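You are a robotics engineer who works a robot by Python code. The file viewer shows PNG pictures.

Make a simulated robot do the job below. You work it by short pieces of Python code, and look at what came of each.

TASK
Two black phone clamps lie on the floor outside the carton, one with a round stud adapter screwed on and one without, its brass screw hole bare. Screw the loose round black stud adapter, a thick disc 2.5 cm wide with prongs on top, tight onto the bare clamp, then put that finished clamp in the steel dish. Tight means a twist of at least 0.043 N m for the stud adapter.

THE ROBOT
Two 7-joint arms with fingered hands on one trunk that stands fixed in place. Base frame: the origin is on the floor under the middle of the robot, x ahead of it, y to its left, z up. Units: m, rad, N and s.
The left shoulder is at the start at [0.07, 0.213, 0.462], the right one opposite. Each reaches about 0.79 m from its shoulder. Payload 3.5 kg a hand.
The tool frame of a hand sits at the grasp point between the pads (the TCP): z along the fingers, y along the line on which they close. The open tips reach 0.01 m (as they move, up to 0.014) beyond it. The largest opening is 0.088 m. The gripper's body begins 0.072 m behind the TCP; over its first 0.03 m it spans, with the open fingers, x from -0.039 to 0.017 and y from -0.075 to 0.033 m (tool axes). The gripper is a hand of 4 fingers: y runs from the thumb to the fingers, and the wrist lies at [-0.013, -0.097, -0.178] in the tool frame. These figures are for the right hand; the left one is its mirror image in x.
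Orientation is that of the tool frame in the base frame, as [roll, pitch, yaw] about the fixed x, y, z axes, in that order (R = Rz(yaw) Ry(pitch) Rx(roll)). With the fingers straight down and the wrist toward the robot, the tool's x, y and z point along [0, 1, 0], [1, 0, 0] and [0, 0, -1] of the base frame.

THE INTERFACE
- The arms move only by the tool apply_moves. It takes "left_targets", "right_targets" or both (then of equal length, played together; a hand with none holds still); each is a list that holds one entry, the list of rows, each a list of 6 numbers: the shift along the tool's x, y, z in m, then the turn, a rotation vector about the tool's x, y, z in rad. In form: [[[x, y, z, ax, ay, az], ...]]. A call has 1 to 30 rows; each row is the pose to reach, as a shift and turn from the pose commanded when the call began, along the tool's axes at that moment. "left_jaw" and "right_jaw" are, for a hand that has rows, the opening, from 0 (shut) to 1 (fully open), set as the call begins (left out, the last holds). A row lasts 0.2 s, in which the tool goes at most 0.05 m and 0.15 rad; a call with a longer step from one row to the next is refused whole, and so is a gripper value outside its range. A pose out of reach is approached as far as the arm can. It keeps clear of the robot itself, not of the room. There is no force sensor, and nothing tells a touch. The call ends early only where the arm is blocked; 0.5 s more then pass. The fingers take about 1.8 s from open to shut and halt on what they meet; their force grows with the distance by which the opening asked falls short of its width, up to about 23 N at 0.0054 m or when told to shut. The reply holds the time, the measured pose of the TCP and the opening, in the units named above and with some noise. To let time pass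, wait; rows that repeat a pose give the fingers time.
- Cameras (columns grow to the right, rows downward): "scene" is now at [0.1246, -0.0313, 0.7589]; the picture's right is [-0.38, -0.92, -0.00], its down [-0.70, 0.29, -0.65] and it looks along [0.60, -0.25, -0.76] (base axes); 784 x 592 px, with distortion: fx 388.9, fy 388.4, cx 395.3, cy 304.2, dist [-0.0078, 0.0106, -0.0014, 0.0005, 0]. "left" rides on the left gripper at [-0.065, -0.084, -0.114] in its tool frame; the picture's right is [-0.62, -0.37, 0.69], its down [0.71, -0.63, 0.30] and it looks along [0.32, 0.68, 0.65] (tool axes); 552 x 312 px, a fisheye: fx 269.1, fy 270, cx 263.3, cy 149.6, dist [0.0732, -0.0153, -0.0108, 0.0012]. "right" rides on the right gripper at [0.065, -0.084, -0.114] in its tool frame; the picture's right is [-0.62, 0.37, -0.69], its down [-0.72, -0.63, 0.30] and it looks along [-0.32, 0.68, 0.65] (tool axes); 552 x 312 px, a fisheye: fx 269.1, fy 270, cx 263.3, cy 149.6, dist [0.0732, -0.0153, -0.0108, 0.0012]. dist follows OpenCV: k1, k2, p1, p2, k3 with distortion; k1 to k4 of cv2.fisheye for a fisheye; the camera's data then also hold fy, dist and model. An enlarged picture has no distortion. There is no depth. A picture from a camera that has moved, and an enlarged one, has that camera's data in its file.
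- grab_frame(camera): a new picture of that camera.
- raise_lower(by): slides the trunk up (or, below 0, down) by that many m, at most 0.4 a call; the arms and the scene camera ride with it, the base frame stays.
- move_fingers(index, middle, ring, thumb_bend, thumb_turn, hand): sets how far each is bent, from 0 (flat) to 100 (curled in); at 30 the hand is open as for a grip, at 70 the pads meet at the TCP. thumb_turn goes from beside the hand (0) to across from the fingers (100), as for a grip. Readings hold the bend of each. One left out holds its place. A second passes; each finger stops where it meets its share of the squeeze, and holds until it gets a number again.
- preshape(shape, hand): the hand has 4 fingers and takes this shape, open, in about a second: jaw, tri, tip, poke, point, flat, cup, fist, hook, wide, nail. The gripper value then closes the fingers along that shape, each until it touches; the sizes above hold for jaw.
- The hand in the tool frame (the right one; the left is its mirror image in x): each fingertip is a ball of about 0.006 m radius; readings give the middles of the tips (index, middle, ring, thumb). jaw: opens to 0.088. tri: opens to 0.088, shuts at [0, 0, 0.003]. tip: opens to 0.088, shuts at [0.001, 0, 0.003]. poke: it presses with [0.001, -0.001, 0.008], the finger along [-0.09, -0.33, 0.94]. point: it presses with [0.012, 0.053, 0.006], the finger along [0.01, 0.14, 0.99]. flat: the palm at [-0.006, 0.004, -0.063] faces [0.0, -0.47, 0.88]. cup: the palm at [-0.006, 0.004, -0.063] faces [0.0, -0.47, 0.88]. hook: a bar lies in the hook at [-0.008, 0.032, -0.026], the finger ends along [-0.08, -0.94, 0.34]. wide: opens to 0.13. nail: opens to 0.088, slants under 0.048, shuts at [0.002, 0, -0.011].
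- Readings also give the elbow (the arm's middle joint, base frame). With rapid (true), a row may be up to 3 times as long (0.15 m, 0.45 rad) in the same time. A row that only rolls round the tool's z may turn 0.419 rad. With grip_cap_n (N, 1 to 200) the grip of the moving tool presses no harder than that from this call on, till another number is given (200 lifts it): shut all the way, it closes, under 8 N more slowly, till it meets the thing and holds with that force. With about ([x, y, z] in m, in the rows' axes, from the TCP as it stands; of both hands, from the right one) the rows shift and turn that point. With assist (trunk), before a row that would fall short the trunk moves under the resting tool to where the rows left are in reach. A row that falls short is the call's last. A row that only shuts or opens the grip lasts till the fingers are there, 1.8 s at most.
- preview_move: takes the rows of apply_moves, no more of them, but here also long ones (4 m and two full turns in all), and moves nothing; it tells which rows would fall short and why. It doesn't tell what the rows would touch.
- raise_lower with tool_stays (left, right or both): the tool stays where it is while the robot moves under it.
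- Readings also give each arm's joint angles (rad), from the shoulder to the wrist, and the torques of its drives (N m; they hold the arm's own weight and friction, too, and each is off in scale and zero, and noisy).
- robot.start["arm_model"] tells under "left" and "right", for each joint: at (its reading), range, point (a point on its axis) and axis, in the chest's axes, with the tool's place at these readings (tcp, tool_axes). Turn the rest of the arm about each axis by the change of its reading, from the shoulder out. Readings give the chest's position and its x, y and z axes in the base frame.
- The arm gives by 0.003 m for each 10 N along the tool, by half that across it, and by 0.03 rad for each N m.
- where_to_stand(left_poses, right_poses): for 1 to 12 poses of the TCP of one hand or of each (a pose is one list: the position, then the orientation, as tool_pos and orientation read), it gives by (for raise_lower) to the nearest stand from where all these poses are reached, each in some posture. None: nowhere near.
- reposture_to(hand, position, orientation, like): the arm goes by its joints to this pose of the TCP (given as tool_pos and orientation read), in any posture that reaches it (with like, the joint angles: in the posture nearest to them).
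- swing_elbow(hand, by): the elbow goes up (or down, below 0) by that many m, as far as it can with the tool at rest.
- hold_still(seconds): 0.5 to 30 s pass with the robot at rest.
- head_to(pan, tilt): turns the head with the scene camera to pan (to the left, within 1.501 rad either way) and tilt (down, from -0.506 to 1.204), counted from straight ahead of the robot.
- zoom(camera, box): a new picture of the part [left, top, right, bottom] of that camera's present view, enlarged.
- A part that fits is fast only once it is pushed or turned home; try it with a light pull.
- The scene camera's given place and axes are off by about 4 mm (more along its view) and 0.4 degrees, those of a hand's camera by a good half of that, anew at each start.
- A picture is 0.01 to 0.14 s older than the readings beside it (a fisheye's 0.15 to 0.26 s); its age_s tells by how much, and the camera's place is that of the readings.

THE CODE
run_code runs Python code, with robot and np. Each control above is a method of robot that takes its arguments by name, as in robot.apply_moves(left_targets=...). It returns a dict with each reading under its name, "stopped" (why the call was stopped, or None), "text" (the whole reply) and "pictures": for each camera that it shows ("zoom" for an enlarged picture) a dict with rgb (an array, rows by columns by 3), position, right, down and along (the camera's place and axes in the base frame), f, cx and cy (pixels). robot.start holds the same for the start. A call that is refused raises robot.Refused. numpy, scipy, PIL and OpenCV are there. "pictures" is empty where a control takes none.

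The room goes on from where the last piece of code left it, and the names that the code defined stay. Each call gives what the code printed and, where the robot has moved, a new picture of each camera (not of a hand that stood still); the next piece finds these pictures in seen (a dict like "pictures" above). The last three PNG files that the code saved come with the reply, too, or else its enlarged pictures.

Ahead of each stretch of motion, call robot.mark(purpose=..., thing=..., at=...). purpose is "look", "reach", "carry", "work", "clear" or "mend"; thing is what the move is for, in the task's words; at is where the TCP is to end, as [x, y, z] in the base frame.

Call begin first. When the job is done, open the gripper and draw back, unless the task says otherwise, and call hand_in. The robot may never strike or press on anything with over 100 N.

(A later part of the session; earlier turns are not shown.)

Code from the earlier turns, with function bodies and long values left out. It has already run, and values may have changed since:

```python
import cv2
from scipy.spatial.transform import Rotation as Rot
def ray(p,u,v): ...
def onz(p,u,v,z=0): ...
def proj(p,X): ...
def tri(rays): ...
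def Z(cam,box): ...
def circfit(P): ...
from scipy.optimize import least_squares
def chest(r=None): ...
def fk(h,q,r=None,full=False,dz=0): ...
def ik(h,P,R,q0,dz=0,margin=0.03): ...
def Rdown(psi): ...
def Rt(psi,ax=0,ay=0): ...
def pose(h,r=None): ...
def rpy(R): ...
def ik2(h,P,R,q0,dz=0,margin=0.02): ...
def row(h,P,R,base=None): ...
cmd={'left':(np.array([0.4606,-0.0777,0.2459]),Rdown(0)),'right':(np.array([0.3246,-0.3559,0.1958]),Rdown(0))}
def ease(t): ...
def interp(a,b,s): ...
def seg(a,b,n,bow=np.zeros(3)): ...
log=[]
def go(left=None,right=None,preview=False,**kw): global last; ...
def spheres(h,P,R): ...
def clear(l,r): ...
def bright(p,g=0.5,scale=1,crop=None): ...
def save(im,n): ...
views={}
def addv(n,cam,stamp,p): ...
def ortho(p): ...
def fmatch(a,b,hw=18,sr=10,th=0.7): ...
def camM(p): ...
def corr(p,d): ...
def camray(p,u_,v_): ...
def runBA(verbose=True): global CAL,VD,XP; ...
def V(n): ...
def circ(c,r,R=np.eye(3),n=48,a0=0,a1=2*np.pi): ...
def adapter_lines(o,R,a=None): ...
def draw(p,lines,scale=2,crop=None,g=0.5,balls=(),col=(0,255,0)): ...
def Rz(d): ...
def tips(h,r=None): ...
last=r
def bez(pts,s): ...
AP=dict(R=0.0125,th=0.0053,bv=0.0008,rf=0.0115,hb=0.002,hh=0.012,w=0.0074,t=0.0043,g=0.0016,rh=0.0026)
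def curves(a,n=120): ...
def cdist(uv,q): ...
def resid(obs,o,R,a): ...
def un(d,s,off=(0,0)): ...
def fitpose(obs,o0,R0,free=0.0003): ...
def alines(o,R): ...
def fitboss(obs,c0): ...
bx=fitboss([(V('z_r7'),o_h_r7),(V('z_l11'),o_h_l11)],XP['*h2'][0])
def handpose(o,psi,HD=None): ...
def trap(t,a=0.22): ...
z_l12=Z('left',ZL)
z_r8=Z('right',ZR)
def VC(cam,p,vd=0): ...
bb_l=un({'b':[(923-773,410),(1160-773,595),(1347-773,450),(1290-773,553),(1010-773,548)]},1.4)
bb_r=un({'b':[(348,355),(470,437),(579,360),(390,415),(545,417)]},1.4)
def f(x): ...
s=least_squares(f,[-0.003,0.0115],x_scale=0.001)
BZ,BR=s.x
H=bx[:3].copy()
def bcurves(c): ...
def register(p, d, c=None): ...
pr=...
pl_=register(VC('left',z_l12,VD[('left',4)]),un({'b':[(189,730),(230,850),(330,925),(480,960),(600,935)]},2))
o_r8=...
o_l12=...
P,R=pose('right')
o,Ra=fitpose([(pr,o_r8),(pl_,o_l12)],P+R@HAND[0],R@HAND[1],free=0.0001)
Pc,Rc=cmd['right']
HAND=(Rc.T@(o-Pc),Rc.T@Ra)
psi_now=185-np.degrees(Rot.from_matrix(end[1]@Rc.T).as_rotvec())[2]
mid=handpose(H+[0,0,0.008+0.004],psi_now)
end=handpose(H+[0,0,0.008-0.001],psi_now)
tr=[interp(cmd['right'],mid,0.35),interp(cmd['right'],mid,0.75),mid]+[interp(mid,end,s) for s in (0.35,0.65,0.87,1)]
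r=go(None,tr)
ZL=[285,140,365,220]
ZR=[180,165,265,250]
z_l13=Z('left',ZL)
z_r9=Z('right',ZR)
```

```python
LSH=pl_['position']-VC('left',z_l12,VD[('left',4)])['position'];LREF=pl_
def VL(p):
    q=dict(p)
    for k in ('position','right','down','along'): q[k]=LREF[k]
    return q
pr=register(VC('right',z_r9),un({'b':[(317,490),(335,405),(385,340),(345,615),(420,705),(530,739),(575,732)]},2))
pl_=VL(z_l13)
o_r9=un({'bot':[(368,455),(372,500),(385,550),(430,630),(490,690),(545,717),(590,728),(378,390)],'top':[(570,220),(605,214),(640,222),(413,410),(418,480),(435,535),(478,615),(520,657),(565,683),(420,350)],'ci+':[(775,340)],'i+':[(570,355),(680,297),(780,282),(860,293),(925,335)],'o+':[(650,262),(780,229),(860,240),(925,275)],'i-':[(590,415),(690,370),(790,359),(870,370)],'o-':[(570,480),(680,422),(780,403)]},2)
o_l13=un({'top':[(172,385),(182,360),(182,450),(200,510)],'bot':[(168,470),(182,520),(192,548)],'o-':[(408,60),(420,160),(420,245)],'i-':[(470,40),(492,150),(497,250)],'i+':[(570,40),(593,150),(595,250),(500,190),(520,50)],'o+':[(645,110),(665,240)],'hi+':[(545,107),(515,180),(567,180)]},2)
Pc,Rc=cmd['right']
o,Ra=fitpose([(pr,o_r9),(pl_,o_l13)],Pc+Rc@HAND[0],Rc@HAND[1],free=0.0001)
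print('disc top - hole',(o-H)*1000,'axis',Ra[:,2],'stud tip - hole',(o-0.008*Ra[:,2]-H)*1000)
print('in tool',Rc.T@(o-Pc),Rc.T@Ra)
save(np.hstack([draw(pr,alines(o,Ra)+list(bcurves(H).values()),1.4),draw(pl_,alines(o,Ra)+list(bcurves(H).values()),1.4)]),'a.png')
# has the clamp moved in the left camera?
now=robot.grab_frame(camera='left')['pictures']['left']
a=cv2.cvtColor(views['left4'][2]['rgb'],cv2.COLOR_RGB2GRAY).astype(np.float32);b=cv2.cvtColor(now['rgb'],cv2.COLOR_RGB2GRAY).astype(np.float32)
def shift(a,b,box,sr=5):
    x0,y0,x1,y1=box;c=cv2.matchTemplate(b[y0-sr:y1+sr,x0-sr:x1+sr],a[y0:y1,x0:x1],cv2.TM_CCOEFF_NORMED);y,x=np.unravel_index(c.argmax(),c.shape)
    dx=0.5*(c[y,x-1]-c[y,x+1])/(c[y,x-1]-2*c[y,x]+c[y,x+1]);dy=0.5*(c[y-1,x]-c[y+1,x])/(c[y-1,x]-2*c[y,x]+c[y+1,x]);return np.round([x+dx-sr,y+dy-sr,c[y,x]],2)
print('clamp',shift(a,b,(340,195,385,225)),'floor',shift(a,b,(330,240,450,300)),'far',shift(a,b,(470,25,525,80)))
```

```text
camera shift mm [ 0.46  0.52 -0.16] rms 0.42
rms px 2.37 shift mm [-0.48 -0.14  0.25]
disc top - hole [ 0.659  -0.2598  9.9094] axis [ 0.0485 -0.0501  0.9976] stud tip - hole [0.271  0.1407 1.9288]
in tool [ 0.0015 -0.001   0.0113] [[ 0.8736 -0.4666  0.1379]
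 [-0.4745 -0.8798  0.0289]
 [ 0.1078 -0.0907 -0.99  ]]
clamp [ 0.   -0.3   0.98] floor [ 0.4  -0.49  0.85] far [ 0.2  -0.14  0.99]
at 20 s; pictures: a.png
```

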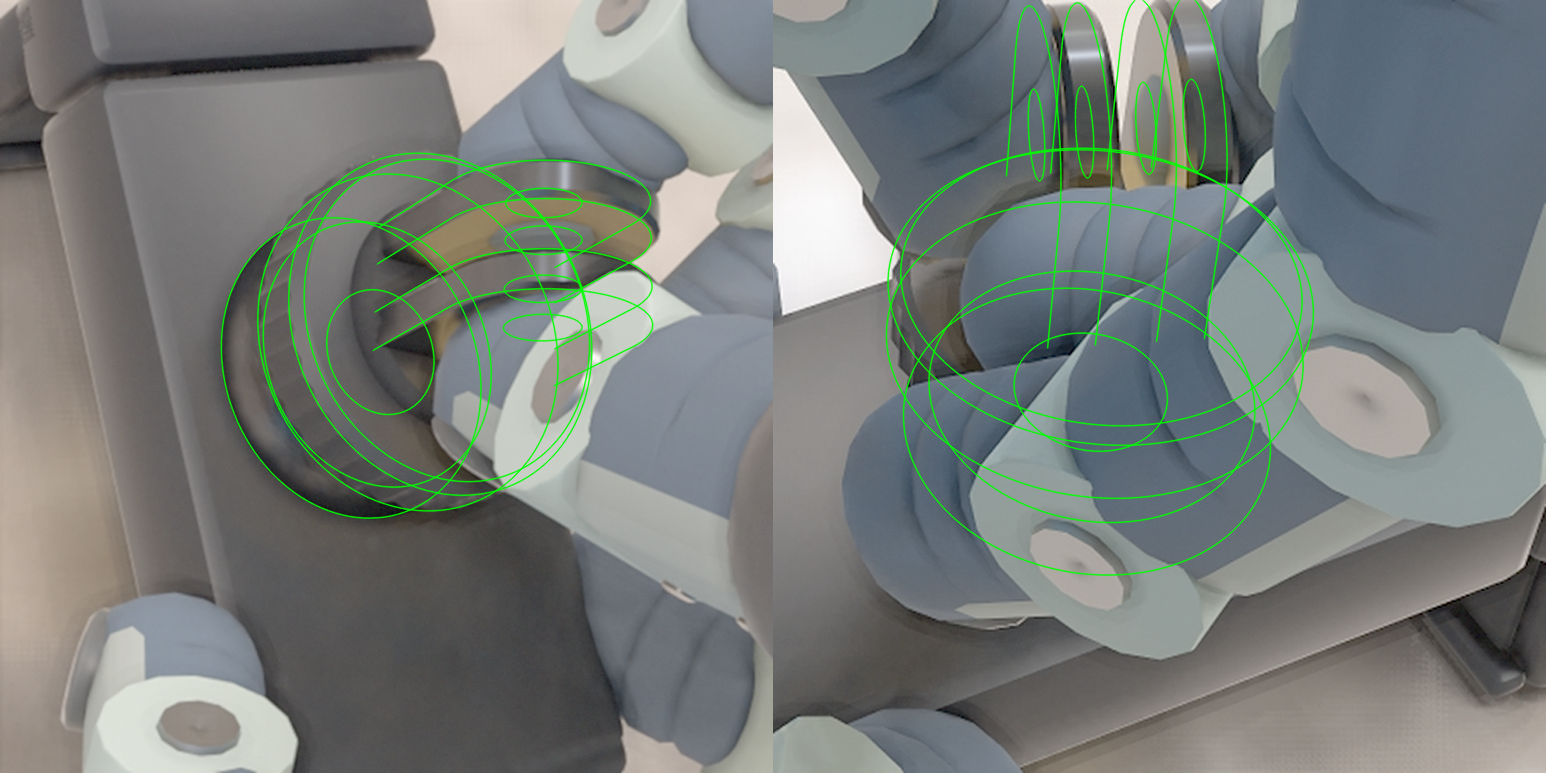

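```python
def stroke(p0,p1,z0,z1,n,HD=None,c=None,a=0.18):
    c=H if c is None else c
    out=[]
    for i in range(1,n+1):
        s=trap(i/n,a);out.append(handpose(c+[0,0,z0+(z1-z0)*s],p0+(p1-p0)*s,HD))
    return out
tr=stroke(185,10,0.0080,0.0074,26)
robot.mark(purpose='work',thing='stud adapter',at=list(map(float,tr[-1][0])))
r=go(None,tr)
print(r['right_fingertips'],r['right_joint torques'],r['left_tool_pos'],r['left_fingertips'])
ZL=[280,125,365,210];ZR=[180,165,265,250]
z_l14=Z('left',ZL);z_r10=Z('right',ZR)
save(robot.grab_frame(camera='left')['pictures']['left']['rgb'],'a.png');save(bright(z_l14,0.5,2),'b.png');save(bright(z_r10,0.5,2),'c.png')
```

```text
right pos [ 0.4015 -0.3095  0.0531] err mm [-0.8  2.   1.1] rot err deg [ 0.04 -0.24 -0.14] open 0.0 bend [62.0, 73.0, 72.0, 69.0, 100.0]
stopped None clock 25.2 chest [0.0013, -0.0018, 0.4418]
[[0.0025, 0.0086, 0.0046], [-0.0085, -0.0035, 0.0006], [-0.0223, -0.0014, 0.0016], [-0.0016, -0.0049, 0.0028]] [5.25, -3.51, 0.53, 0.47, -0.18, -0.27, 0.02] [0.4178, -0.2903, 0.0248] [[-0.004, 0.0181, 0.0043], [0.0087, 0.0193, 0.0024], [0.0227, 0.0114, -0.0006], [0.0004, -0.0205, 0.0021]]
at 25 s; pictures: scene, right, a.png, b.png, c.png
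```

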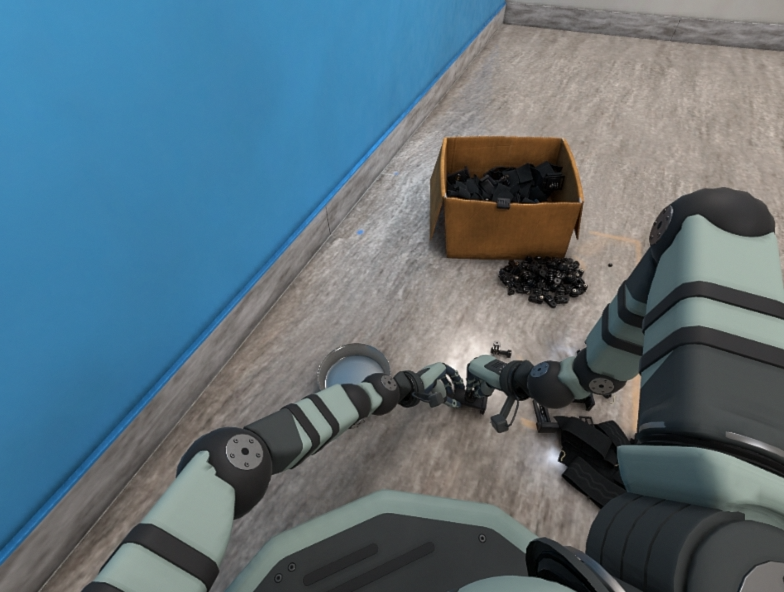

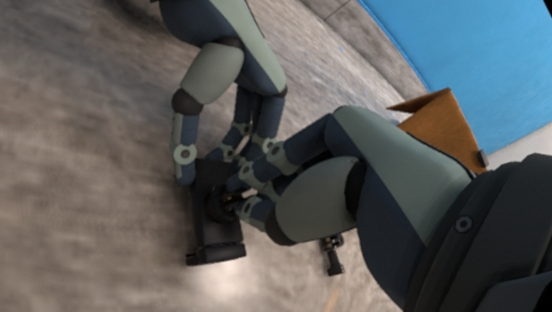

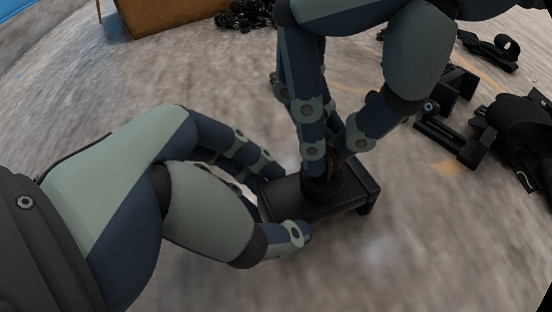

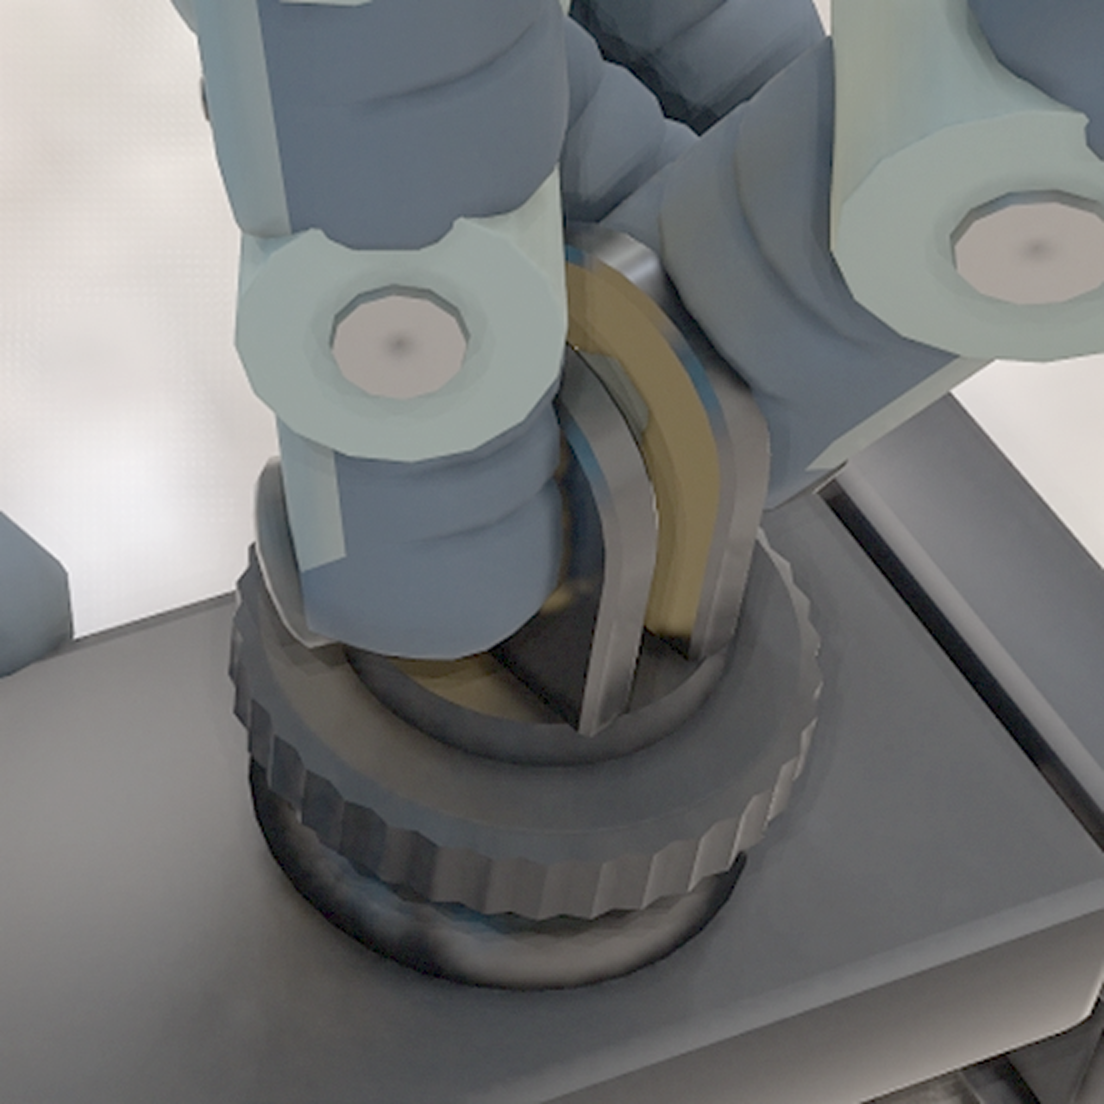

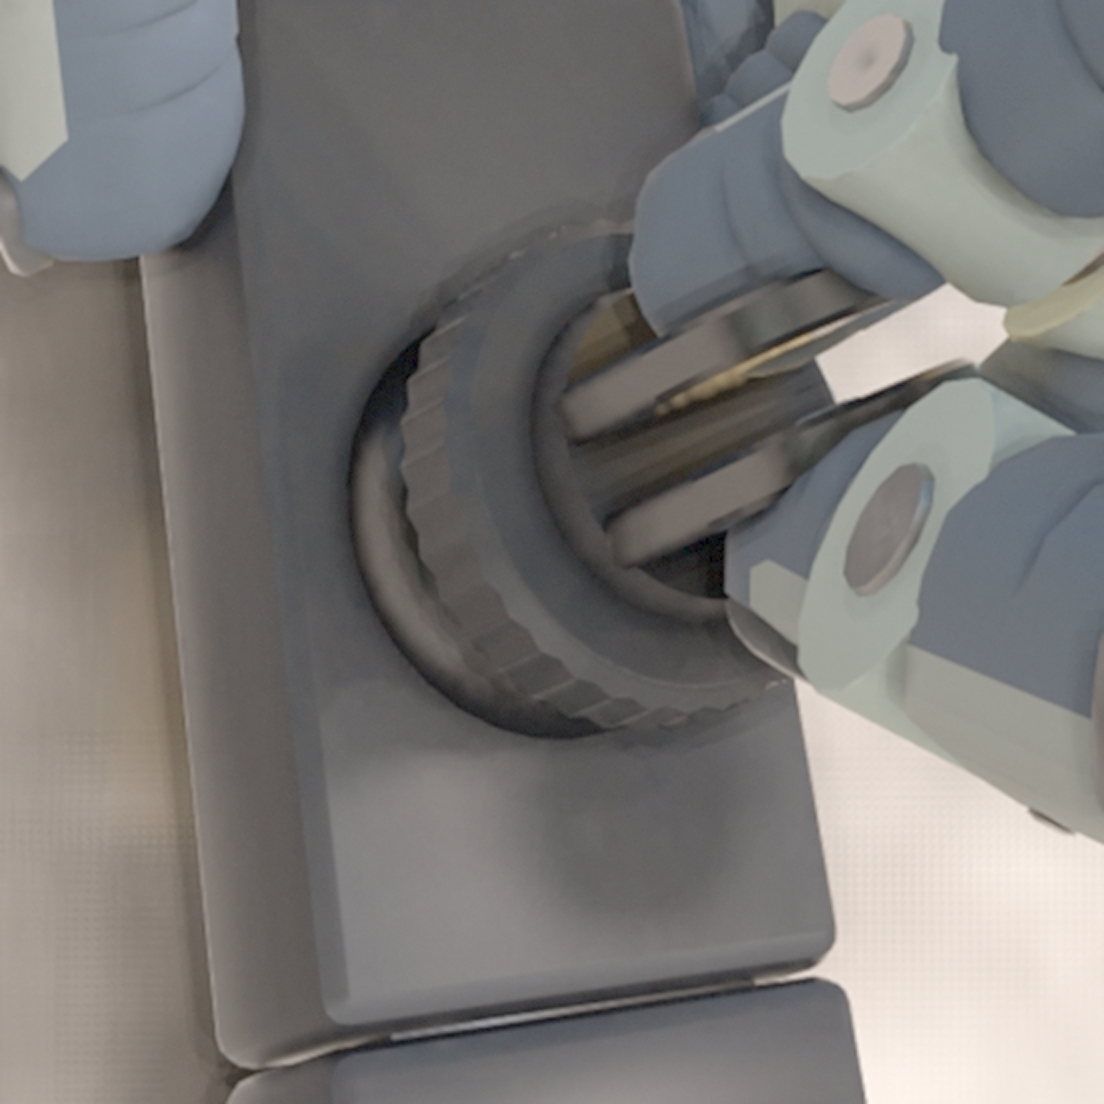

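```python
def report(o,Ra):
    Pc,Rc=cmd['right']
    print('disc top - hole',((o-H)*1000).round(2),'axis',Ra[:,2],'yaw',np.degrees(np.arctan2(Ra[1,0],Ra[0,0])).round(1),'at mouth',((o-Ra[:,2]*(o-H)[2]/Ra[2,2]-H)*1000).round(2))
    print('in tool',Rc.T@(o-Pc),'normal in tool',Rc.T@Ra[:,1])
print('previous');print(np.degrees(np.arctan2(Ra[1,0],Ra[0,0])))
pr=register(VC('right',z_r10),un({'b':[(349,500),(370,400),(420,340),(375,615),(450,700),(550,738),(600,730)]},2))
pl_=register(VL(z_l14),un({'b':[(250,780),(290,890),(400,962),(530,990),(660,955),(735,880)]},2))
o_l14=un({'bot':[(232,690),(255,760),(305,825),(380,880),(470,910),(540,919),(590,918),(690,893),(760,845),(805,770)],'top':[(237,590),(250,545),(780,555),(808,600),(822,660),(265,715),(340,797),(415,830),(490,858),(570,866),(650,853),(740,810),(790,760)],'o+':[(582,725),(605,560),(590,470)],'i+':[(632,700),(658,540),(635,430),(590,360)],'i-':[(695,650),(720,500),(700,390),(640,295),(585,262)],'o-':[(735,630),(768,480),(755,400),(660,262)]},2)
o_r10=un({'bot':[(403,420),(403,470),(415,545),(455,620),(510,680),(570,716),(605,727),(420,345)],'top':[(445,400),(450,490),(495,590),(545,655),(635,705),(465,320),(560,228),(610,220),(720,710),(780,690)],'o+':[(570,390),(720,310),(820,270)],'i+':[(580,440),(740,360),(870,302)],'i-':[(615,520),(780,430),(900,385)],'o-':[(635,565),(780,495)]},2)
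o,Ra=fitpose([(pl_,o_l14),(pr,o_r10)],H+[0,0,0.009],Rz(10+114+25),free=0.0001);report(o,Ra)
save(np.hstack([draw(pr,alines(o,Ra)+list(bcurves(H).values()),1.4),draw(pl_,alines(o,Ra)+list(bcurves(H).values()),1.4)]),'a.png')
z_s2=Z('scene',[420,345,530,435]);save(bright(z_s2),'b.png')
```

```text
previous
-56.84908038150061
camera shift mm [-0.27 -1.91  0.32] rms 0.59
camera shift mm [ 0.8  -0.38  0.48] rms 1.19
rms px 2.21 shift mm [-0.34 -0.35 -0.02]
disc top - hole [-0.37  0.69  9.55] axis [0.0015 0.0084 1.    ] yaw 157.1 at mouth [-0.38  0.61  0.  ]
in tool [ 0.0018 -0.0007  0.0121] normal in tool [-0.8333 -0.54   -0.1183]
at 25 s; pictures: a.png, b.png
```

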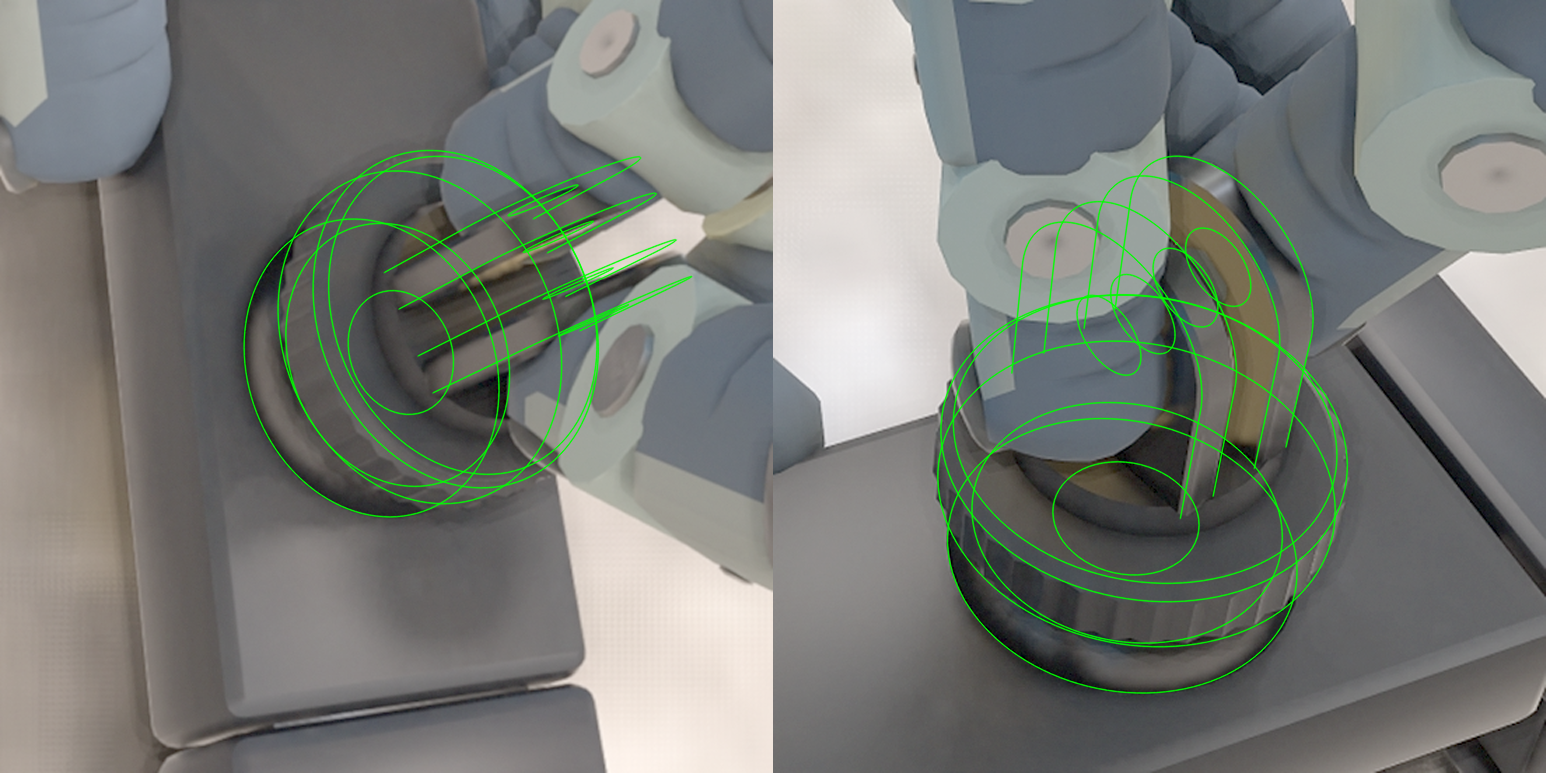

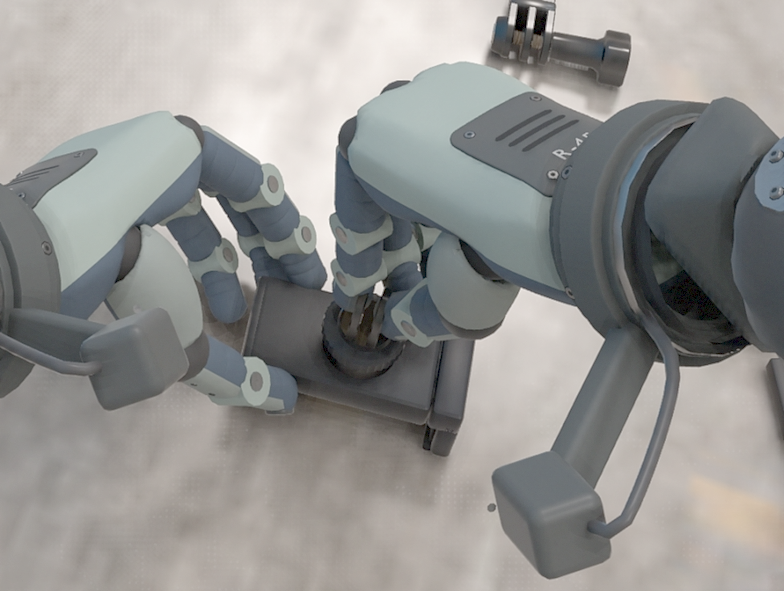

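```python
Pc,Rc=cmd['right']
robot.mark(purpose='work',thing='stud adapter (light pull to test the thread)',at=list(map(float,Pc+[0,0,0.004])))
r=go(None,[(Pc+[0,0,z],Rc) for z in (0.001,0.003,0.004)])
print(r['right_fingertips'],r['right_joint torques'],r['left_tool_pos'],r['left_fingertips'])
z_l15=Z('left',ZL);z_r11=Z('right',ZR)
save(np.hstack([bright(z_l14,0.5,1.4),bright(z_l15,0.5,1.4)]),'b.png');save(np.hstack([bright(z_r10,0.5,1.4),bright(z_r11,0.5,1.4)]),'c.png')
def gray(p): return cv2.cvtColor(p['rgb'],cv2.COLOR_RGB2GRAY).astype(np.float32)
print('disc rim',shift(gray(z_l14),gray(z_l15),(150,405,370,462),30),'boss',shift(gray(z_l14),gray(z_l15),(170,470,330,515),30),'finger',shift(gray(z_l14),gray(z_l15),(140,130,260,220),60))
```

```text
right pos [ 0.4034 -0.3102  0.0543] err mm [ 1.1  1.3 -1.7] rot err deg [-0.07  0.08  0.01] open 0.0 bend [65.0, 73.0, 72.0, 69.0, 100.0]
stopped None clock 26.2 chest [0.0014, -0.0019, 0.4418]
[[0.0033, 0.006, 0.0041], [-0.0108, -0.0023, 0.0013], [-0.0223, -0.0014, 0.0016], [-0.0035, -0.0048, 0.0003]] [7.04, -3.45, 0.79, -0.1, -1.0, -0.05, 0.05] [0.4181, -0.2898, 0.0258] [[-0.0054, 0.0177, 0.0037], [0.0083, 0.0184, 0.0028], [0.0227, 0.0114, -0.0006], [0.0004, -0.0205, 0.0021]]
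disc rim [ 0.21 -6.05  0.8 ] boss [ 1.53 -7.48  0.98] finger [-36.89 -30.99   0.35]
at 26 s; pictures: scene, b.png, c.png
```

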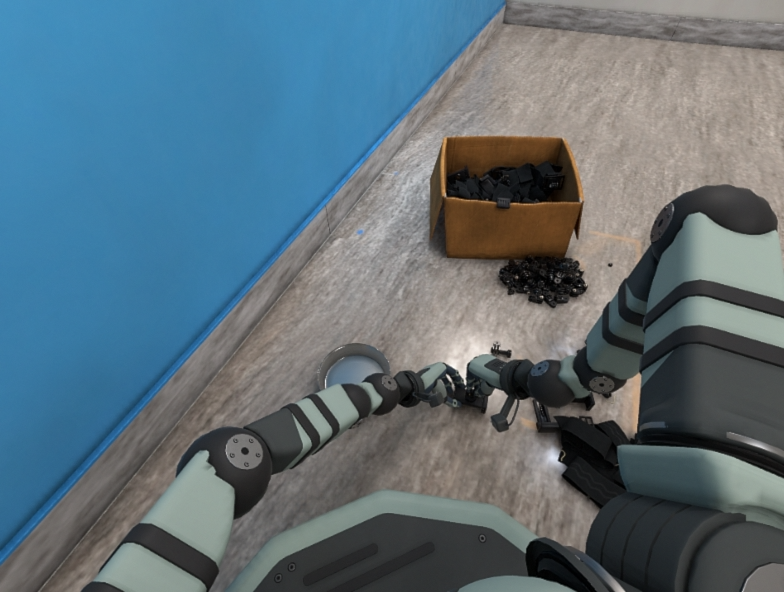

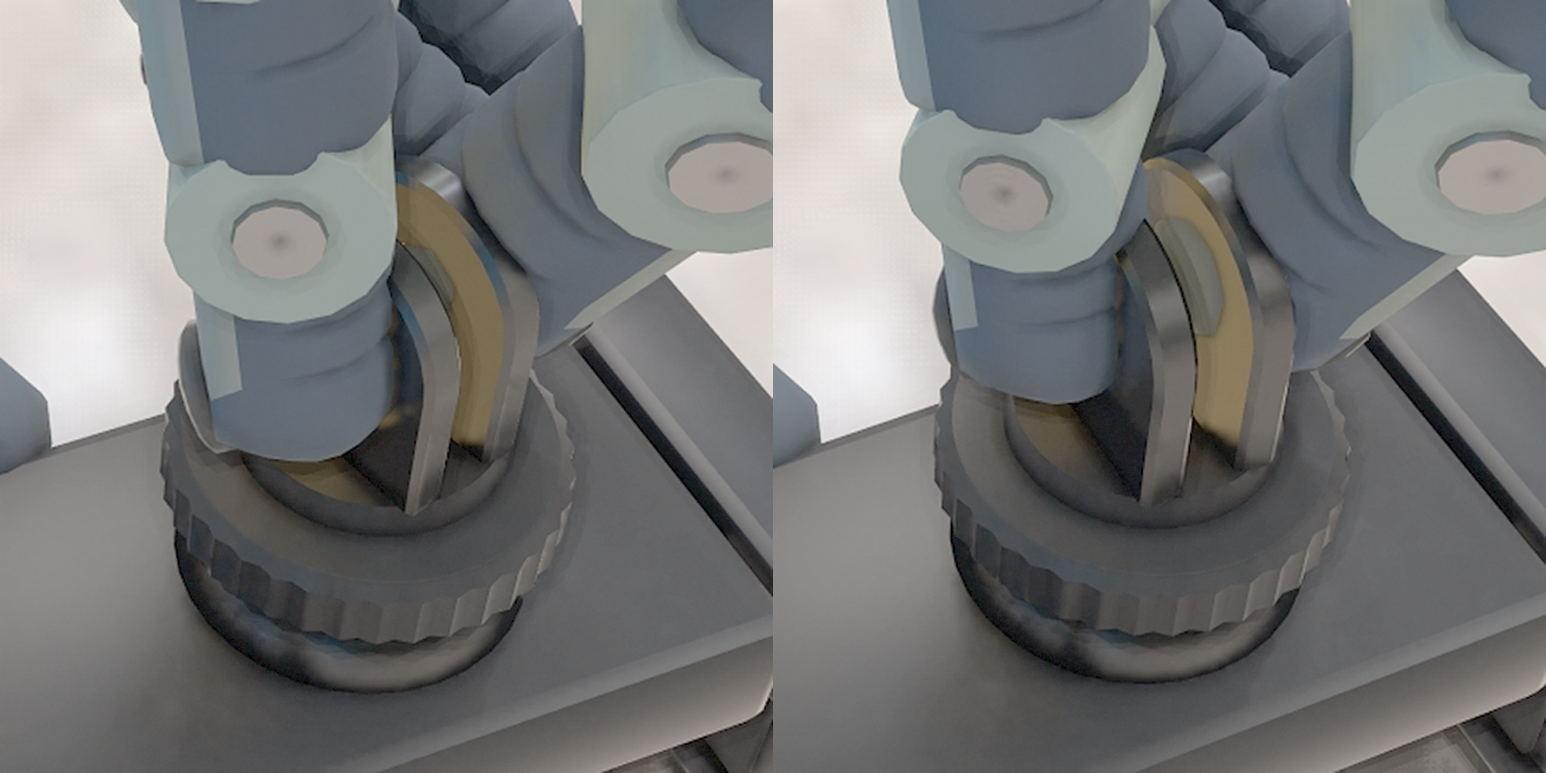

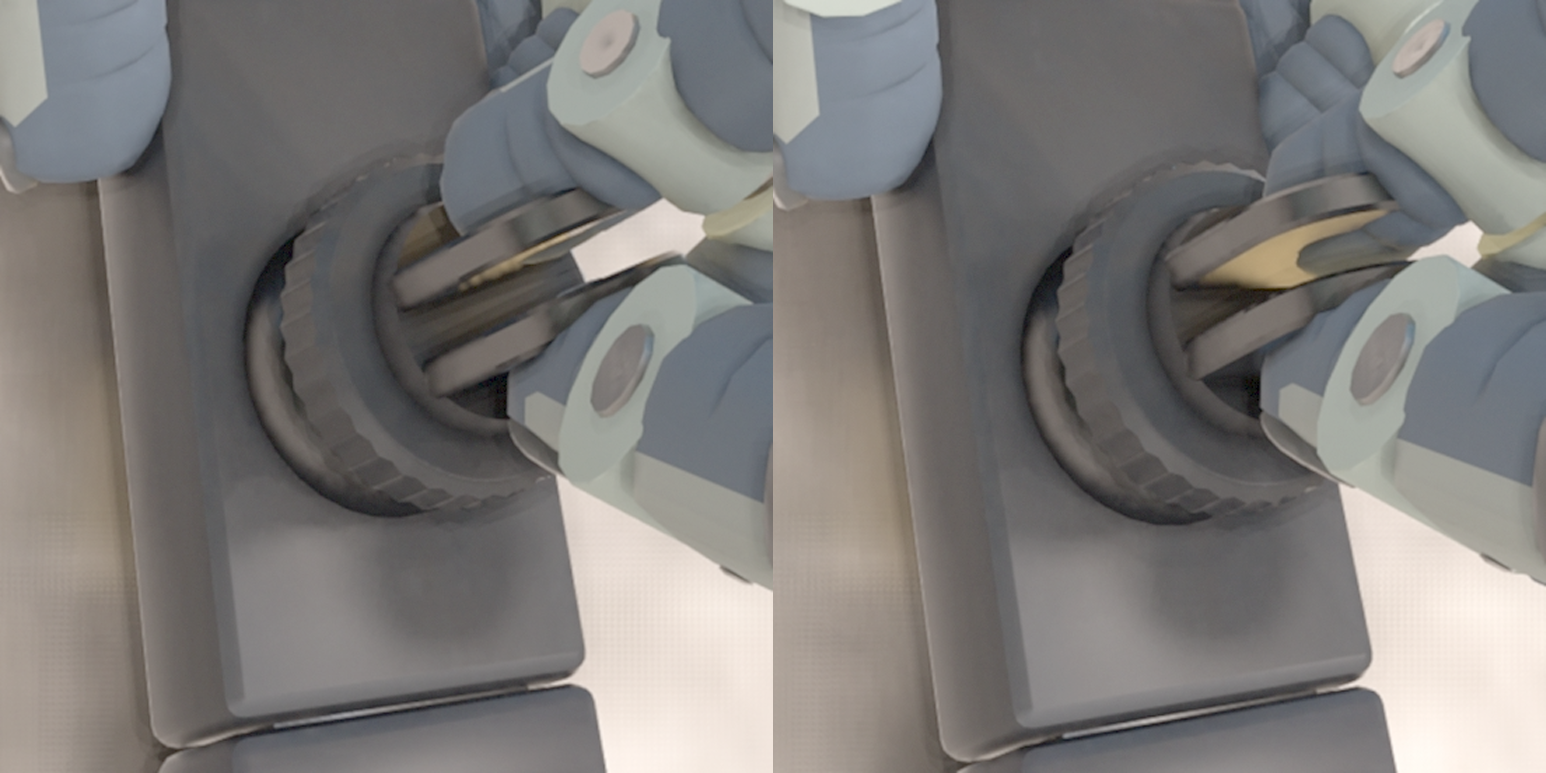

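```python
print([l for l in log[-3]['text'].split('\n') if 'allow' in l],[l for l in log[-1]['text'].split('\n') if 'allow' in l])
GR=np.array([-0.0025,-0.001,0.013])   # adapter's disc-top centre in the tool frame
AX=H+np.array([0,0,0])
def gp(psi,h,G=None,c=None):
    R=Rdown(psi);return (AX if c is None else c)+[0,0,h]-R@(GR if G is None else G),R
def roll(p0,p1,h0,h1,n,lift=0.0,a=0.25,G=None):
    out=[]
    for i in range(1,n+1):
        s=trap(i/n,a);out.append(gp(p0+(p1-p0)*s,h0+(h1-h0)*s+lift*np.sin(np.pi*s),G))
    return out
Pc,Rc=cmd['right'];a0=(Pc-[0,0,0.0012],Rc);a1=gp(14,0.0105)
tr=[a0,a0,interp(a0,a1,0.4),a1]+roll(14,144,0.0105,0.009,9,lift=0.003)
robot.mark(purpose='reach',thing='stud adapter (new grip for the next turn)',at=list(map(float,tr[-1][0])))
r=go(None,tr,right_jaw=0.30)
print(r['right_fingertips'],r['left_tool_pos'],r['left_fingertips'])
z_l=Z('left',ZL);z_r=Z('right',[190,160,280,250])
save(robot.grab_frame(camera='left')['pictures']['left']['rgb'],'a.png');save(bright(z_l,0.5,2),'b.png');save(bright(z_r,0.5,2),'c.png')
```

```text
["right joints allow a turn about the tool's z of: [4.189, -0.349]"] ["right joints allow a turn about the tool's z of: [0.524, -3.316]"]
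right pos [ 0.3994 -0.3097  0.0536] err mm [-0.7  1.1  1. ] rot err deg [-0.03  0.06  0.18] open 0.0267 bend [58.0, 58.0, 58.0, 58.0, 100.0]
stopped None clock 29.2 chest [0.0017, -0.0018, 0.4418]
[[0.0046, 0.0196, 0.0026], [-0.0089, 0.0187, 0.0036], [-0.0241, 0.0199, -0.0004], [-0.0001, -0.0199, 0.0014]] [0.4186, -0.2896, 0.0254] [[-0.0054, 0.0177, 0.0037], [0.0082, 0.0179, 0.0029], [0.0227, 0.0114, -0.0006], [0.0004, -0.0205, 0.0021]]
at 29 s; pictures: scene, right, a.png, b.png, c.png
```

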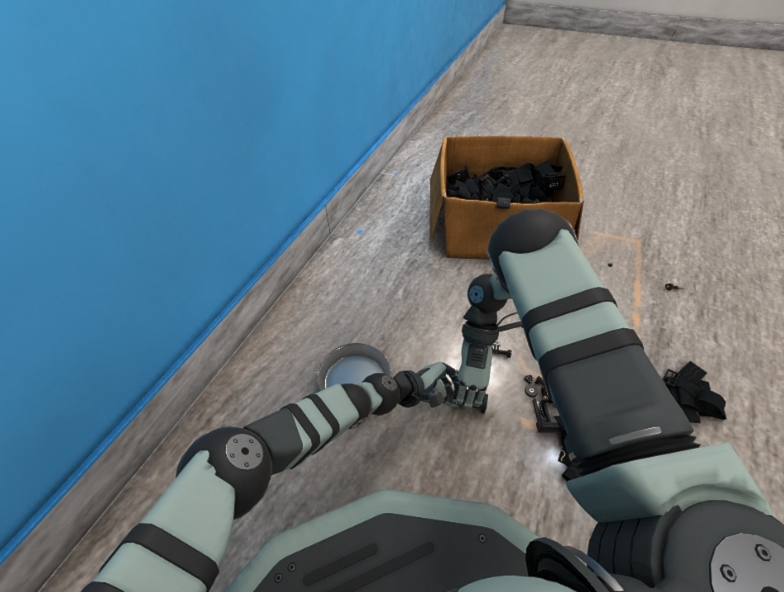

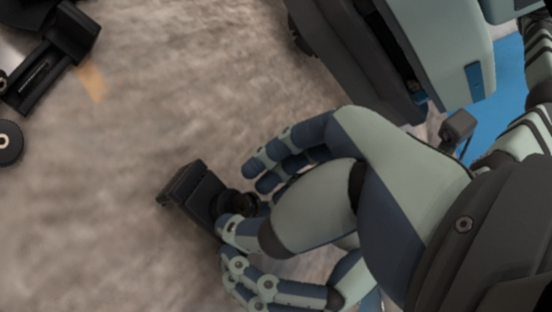

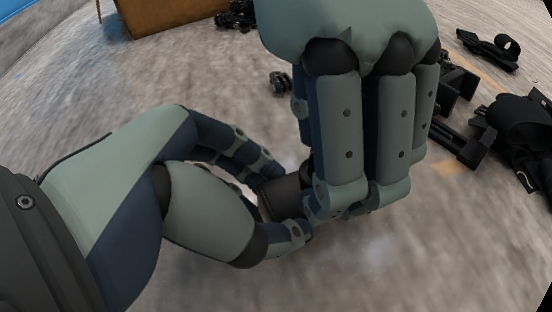

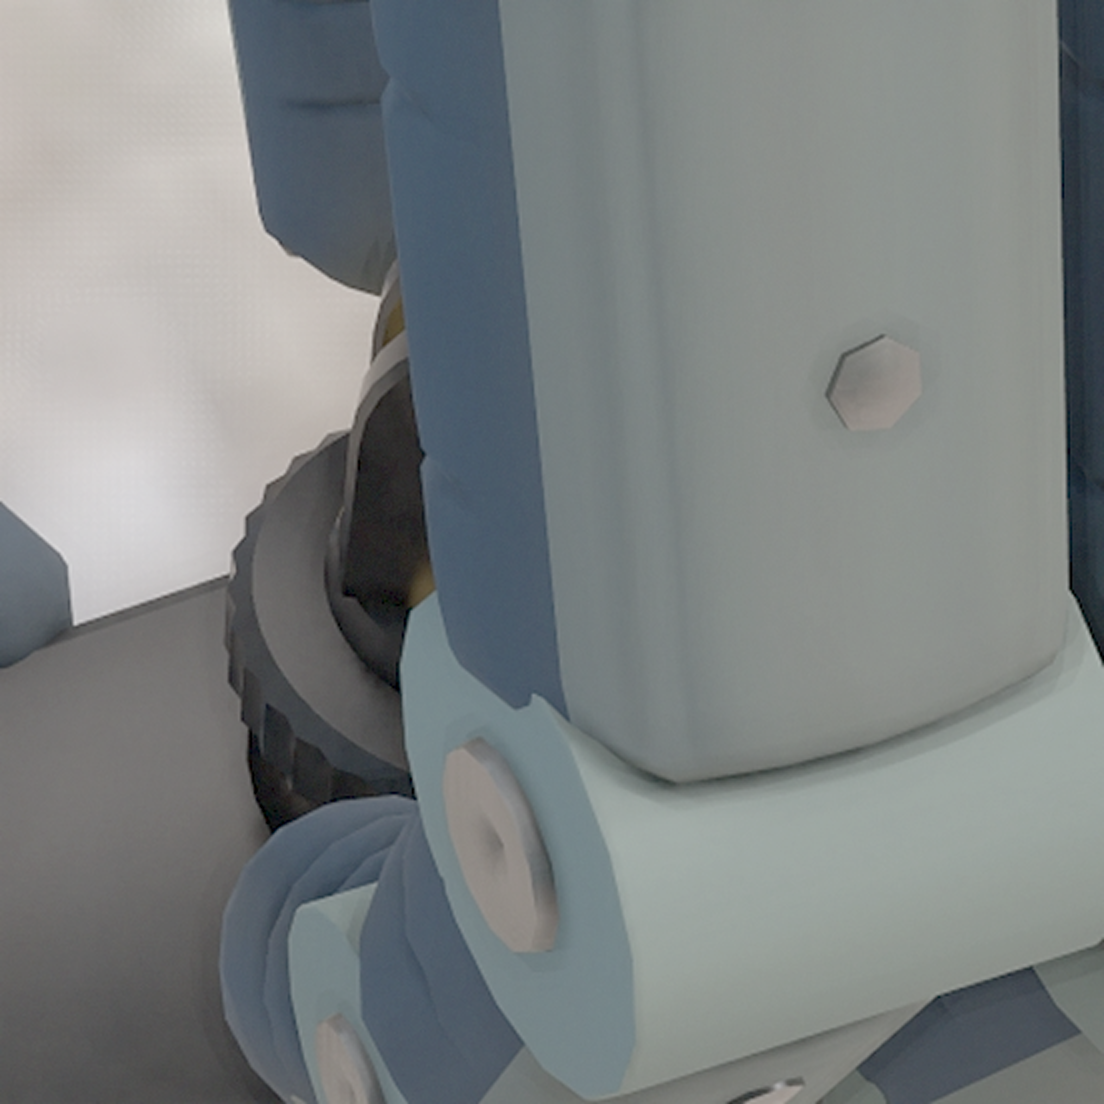

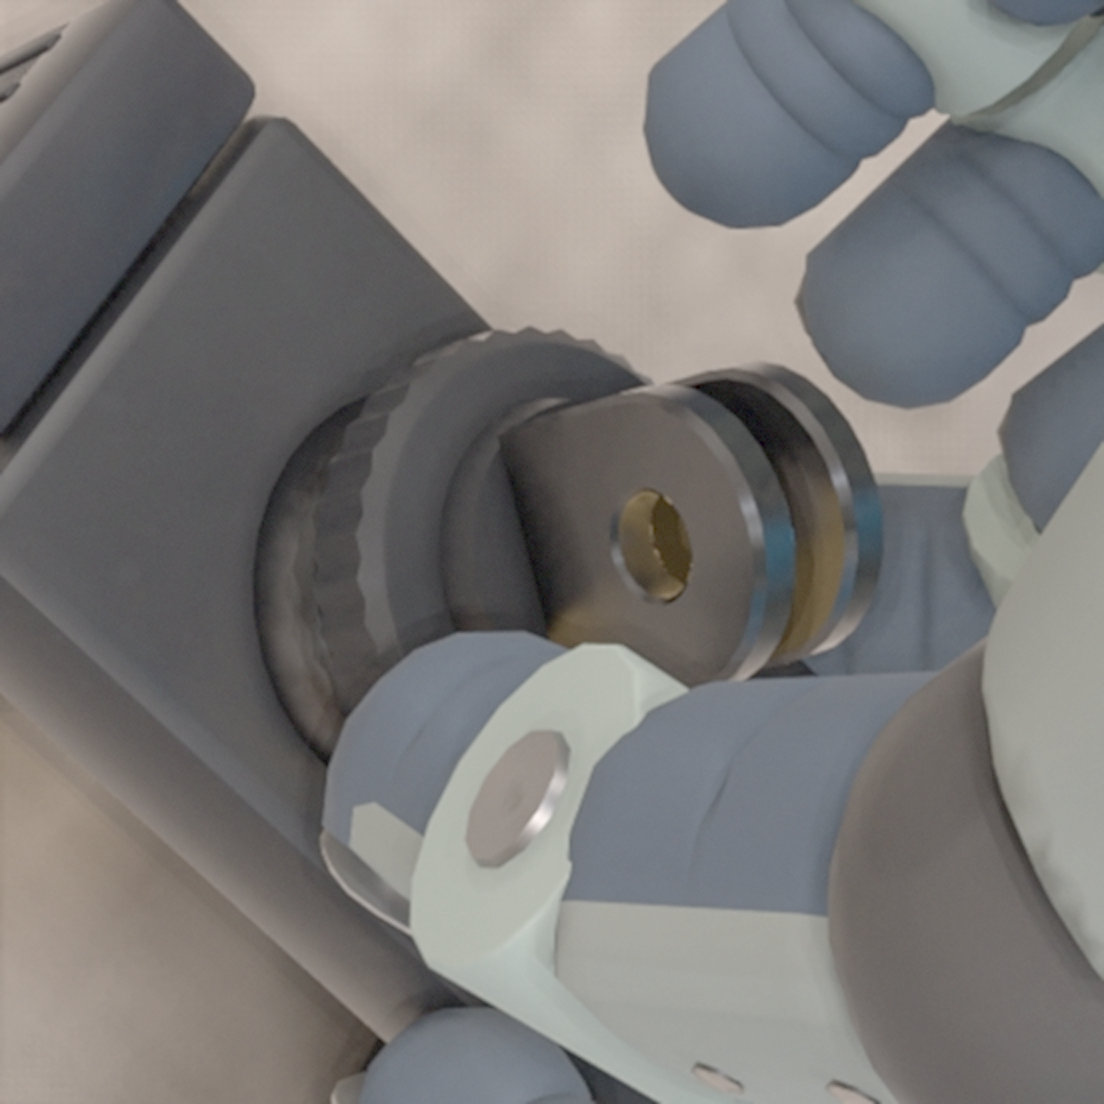

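```python
def fitaxis(obs,yaw0,h0=0.009,lat=0.0005):
    def f(x):
        o=H+x[:3];R=Rz(x[3]);return np.r_[resid(obs,o,R,AP),x[:2]/lat]
    s=least_squares(f,[0,0,h0,yaw0],x_scale=[0.001,0.001,0.001,5],loss='soft_l1',f_scale=2)
    print('offset mm',(s.x[:3]*1000).round(2),'yaw',s.x[3].round(1),'rms',np.sqrt(np.mean(s.fun**2)).round(2));return H+s.x[:3],Rz(s.x[3])
pr=register(VC('right',z_r),un({'b':[(254,590),(275,490),(330,415),(275,700),(325,760)]},2))
pl_=VL(z_l)
# the face towards the right camera is at -y of the model when yaw is near 185 -> label 'o+' has y=t<0
o_r=un({'bot':[(312,580),(320,660),(318,500),(345,425)],'top':[(490,335),(530,327),(565,333),(620,357),(358,570),(365,490),(385,425),(372,635)],'co-':[(652,546)],'o-':[(540,425),(640,395),(720,440),(757,560),(735,665)],'i-':[(690,385),(760,450),(795,560),(770,655)],'i+':[(730,380),(800,420),(845,520),(830,620)],'o+':[(765,363),(840,410),(882,520),(860,620)]},2)
o_l=un({'top':[(228,590),(247,515),(295,457),(335,433)],'o+':[(345,590),(358,440),(400,365)]},2)
o,Ra=fitaxis([(pr,o_r),(pl_,o_l)],185);report(o,Ra)
save(np.hstack([draw(pr,alines(o,Ra)+list(bcurves(H).values()),1.4),draw(pl_,alines(o,Ra)+list(bcurves(H).values()),1.4)]),'a.png')
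print([l for l in last['text'].split('\n') if 'allow' in l],last['right_joint angles'])
```

```text
camera shift mm [-1.75 -1.34 -0.62] rms 1.25
offset mm [ 0.1  -0.24  9.1 ] yaw 198.8 rms 2.03
disc top - hole [ 0.1  -0.24  9.1 ] axis [0. 0. 1.] yaw -161.2 at mouth [ 0.1  -0.24  0.  ]
in tool [-0.0024 -0.0012  0.0129] normal in tool [ 0.576  -0.8175  0.    ]
["right joints allow a turn about the tool's z of: [2.793, -1.047]"] [1.728, 0.206, -0.45, 1.274, -0.998, -0.92, -2.243]
at 29 s; pictures: a.png
```

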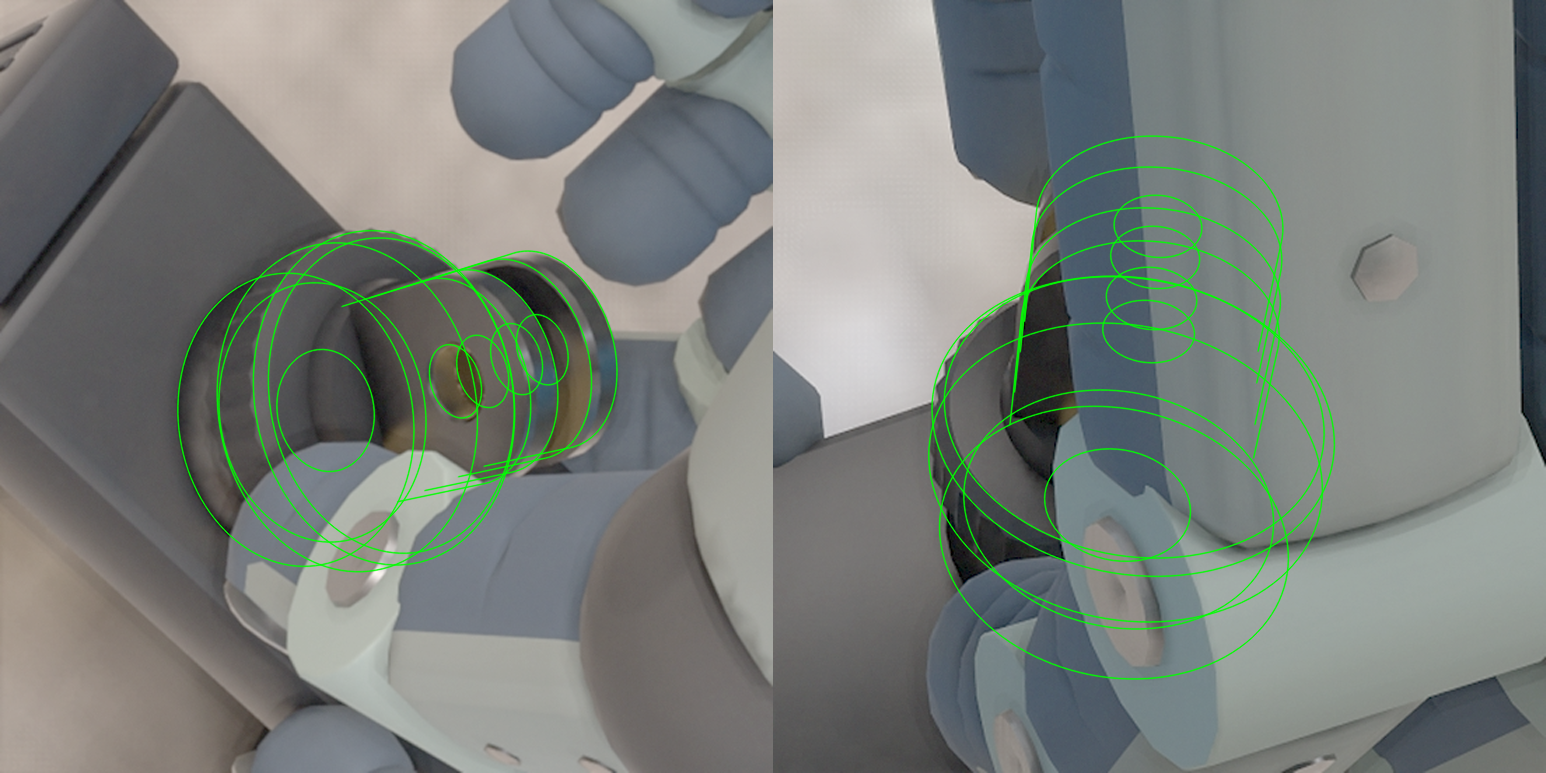

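```python
GR=np.array([-0.003,-0.001,0.0128])
tr=roll(144,108,0.009,0.009,3,a=0.4)
robot.mark(purpose='reach',thing='stud adapter (new grip for the next turn)',at=list(map(float,tr[-1][0])))
r=go(None,tr)
r=go(None,[cmd['right']],right_jaw=0.0,grip_cap_n=12)
print(r['right_fingertips'])
z_ra=Z('right',[190,160,280,250])
tr=roll(108,1,0.009,0.0086,9)
robot.mark(purpose='work',thing='stud adapter',at=list(map(float,tr[-1][0])))
r=go(None,tr)
print(r['right_fingertips'],r['left_tool_pos'],r['left_fingertips'])
z_l=Z('left',ZL);z_r=Z('right',[190,160,280,250])
save(bright(z_ra,0.5,1),'a.png');save(bright(z_l,0.5,2),'b.png');save(bright(z_r,0.5,2),'c.png')
```

```text
right pos [ 0.3982 -0.309   0.053 ] err mm [-1.   0.4  0.6] rot err deg [-0.17  0.24 -0.38] open 0.0267 bend [58.0, 58.0, 58.0, 58.0, 100.0]
stopped None clock 30.2 chest [0.0016, -0.0019, 0.4418]
right pos [ 0.398  -0.3091  0.0531] err mm [-1.2  0.3  0.7] rot err deg [-0.17  0.24 -0.2 ] open 0.0047 bend [70.0, 70.0, 71.0, 67.0, 100.0]
stopped None clock 31.7 chest [0.0016, -0.0019, 0.4418]
[[0.0049, 0.007, 0.0035], [-0.0099, 0.0055, 0.0028], [-0.0228, 0.0013, 0.0], [0.0005, -0.0091, 0.0021]]
right pos [ 0.4035 -0.3057  0.0526] err mm [0.2 0.7 0.6] rot err deg [ 0.06 -0.2  -0.13] open 0.0024 bend [71.0, 69.0, 71.0, 68.0, 100.0]
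stopped None clock 34.6 chest [0.0003, -0.0011, 0.4378]
[[0.0055, 0.0051, 0.0029], [-0.0086, 0.0056, 0.0041], [-0.0228, 0.0013, 0.0], [0.0011, -0.0075, 0.0011]] [0.4176, -0.2897, 0.0255] [[-0.0054, 0.0193, 0.0033], [0.0098, 0.0185, 0.0033], [0.0227, 0.0114, -0.0006], [-0.0008, -0.0209, 0.0029]]
at 35 s; pictures: scene, right, a.png, b.png, c.png
```

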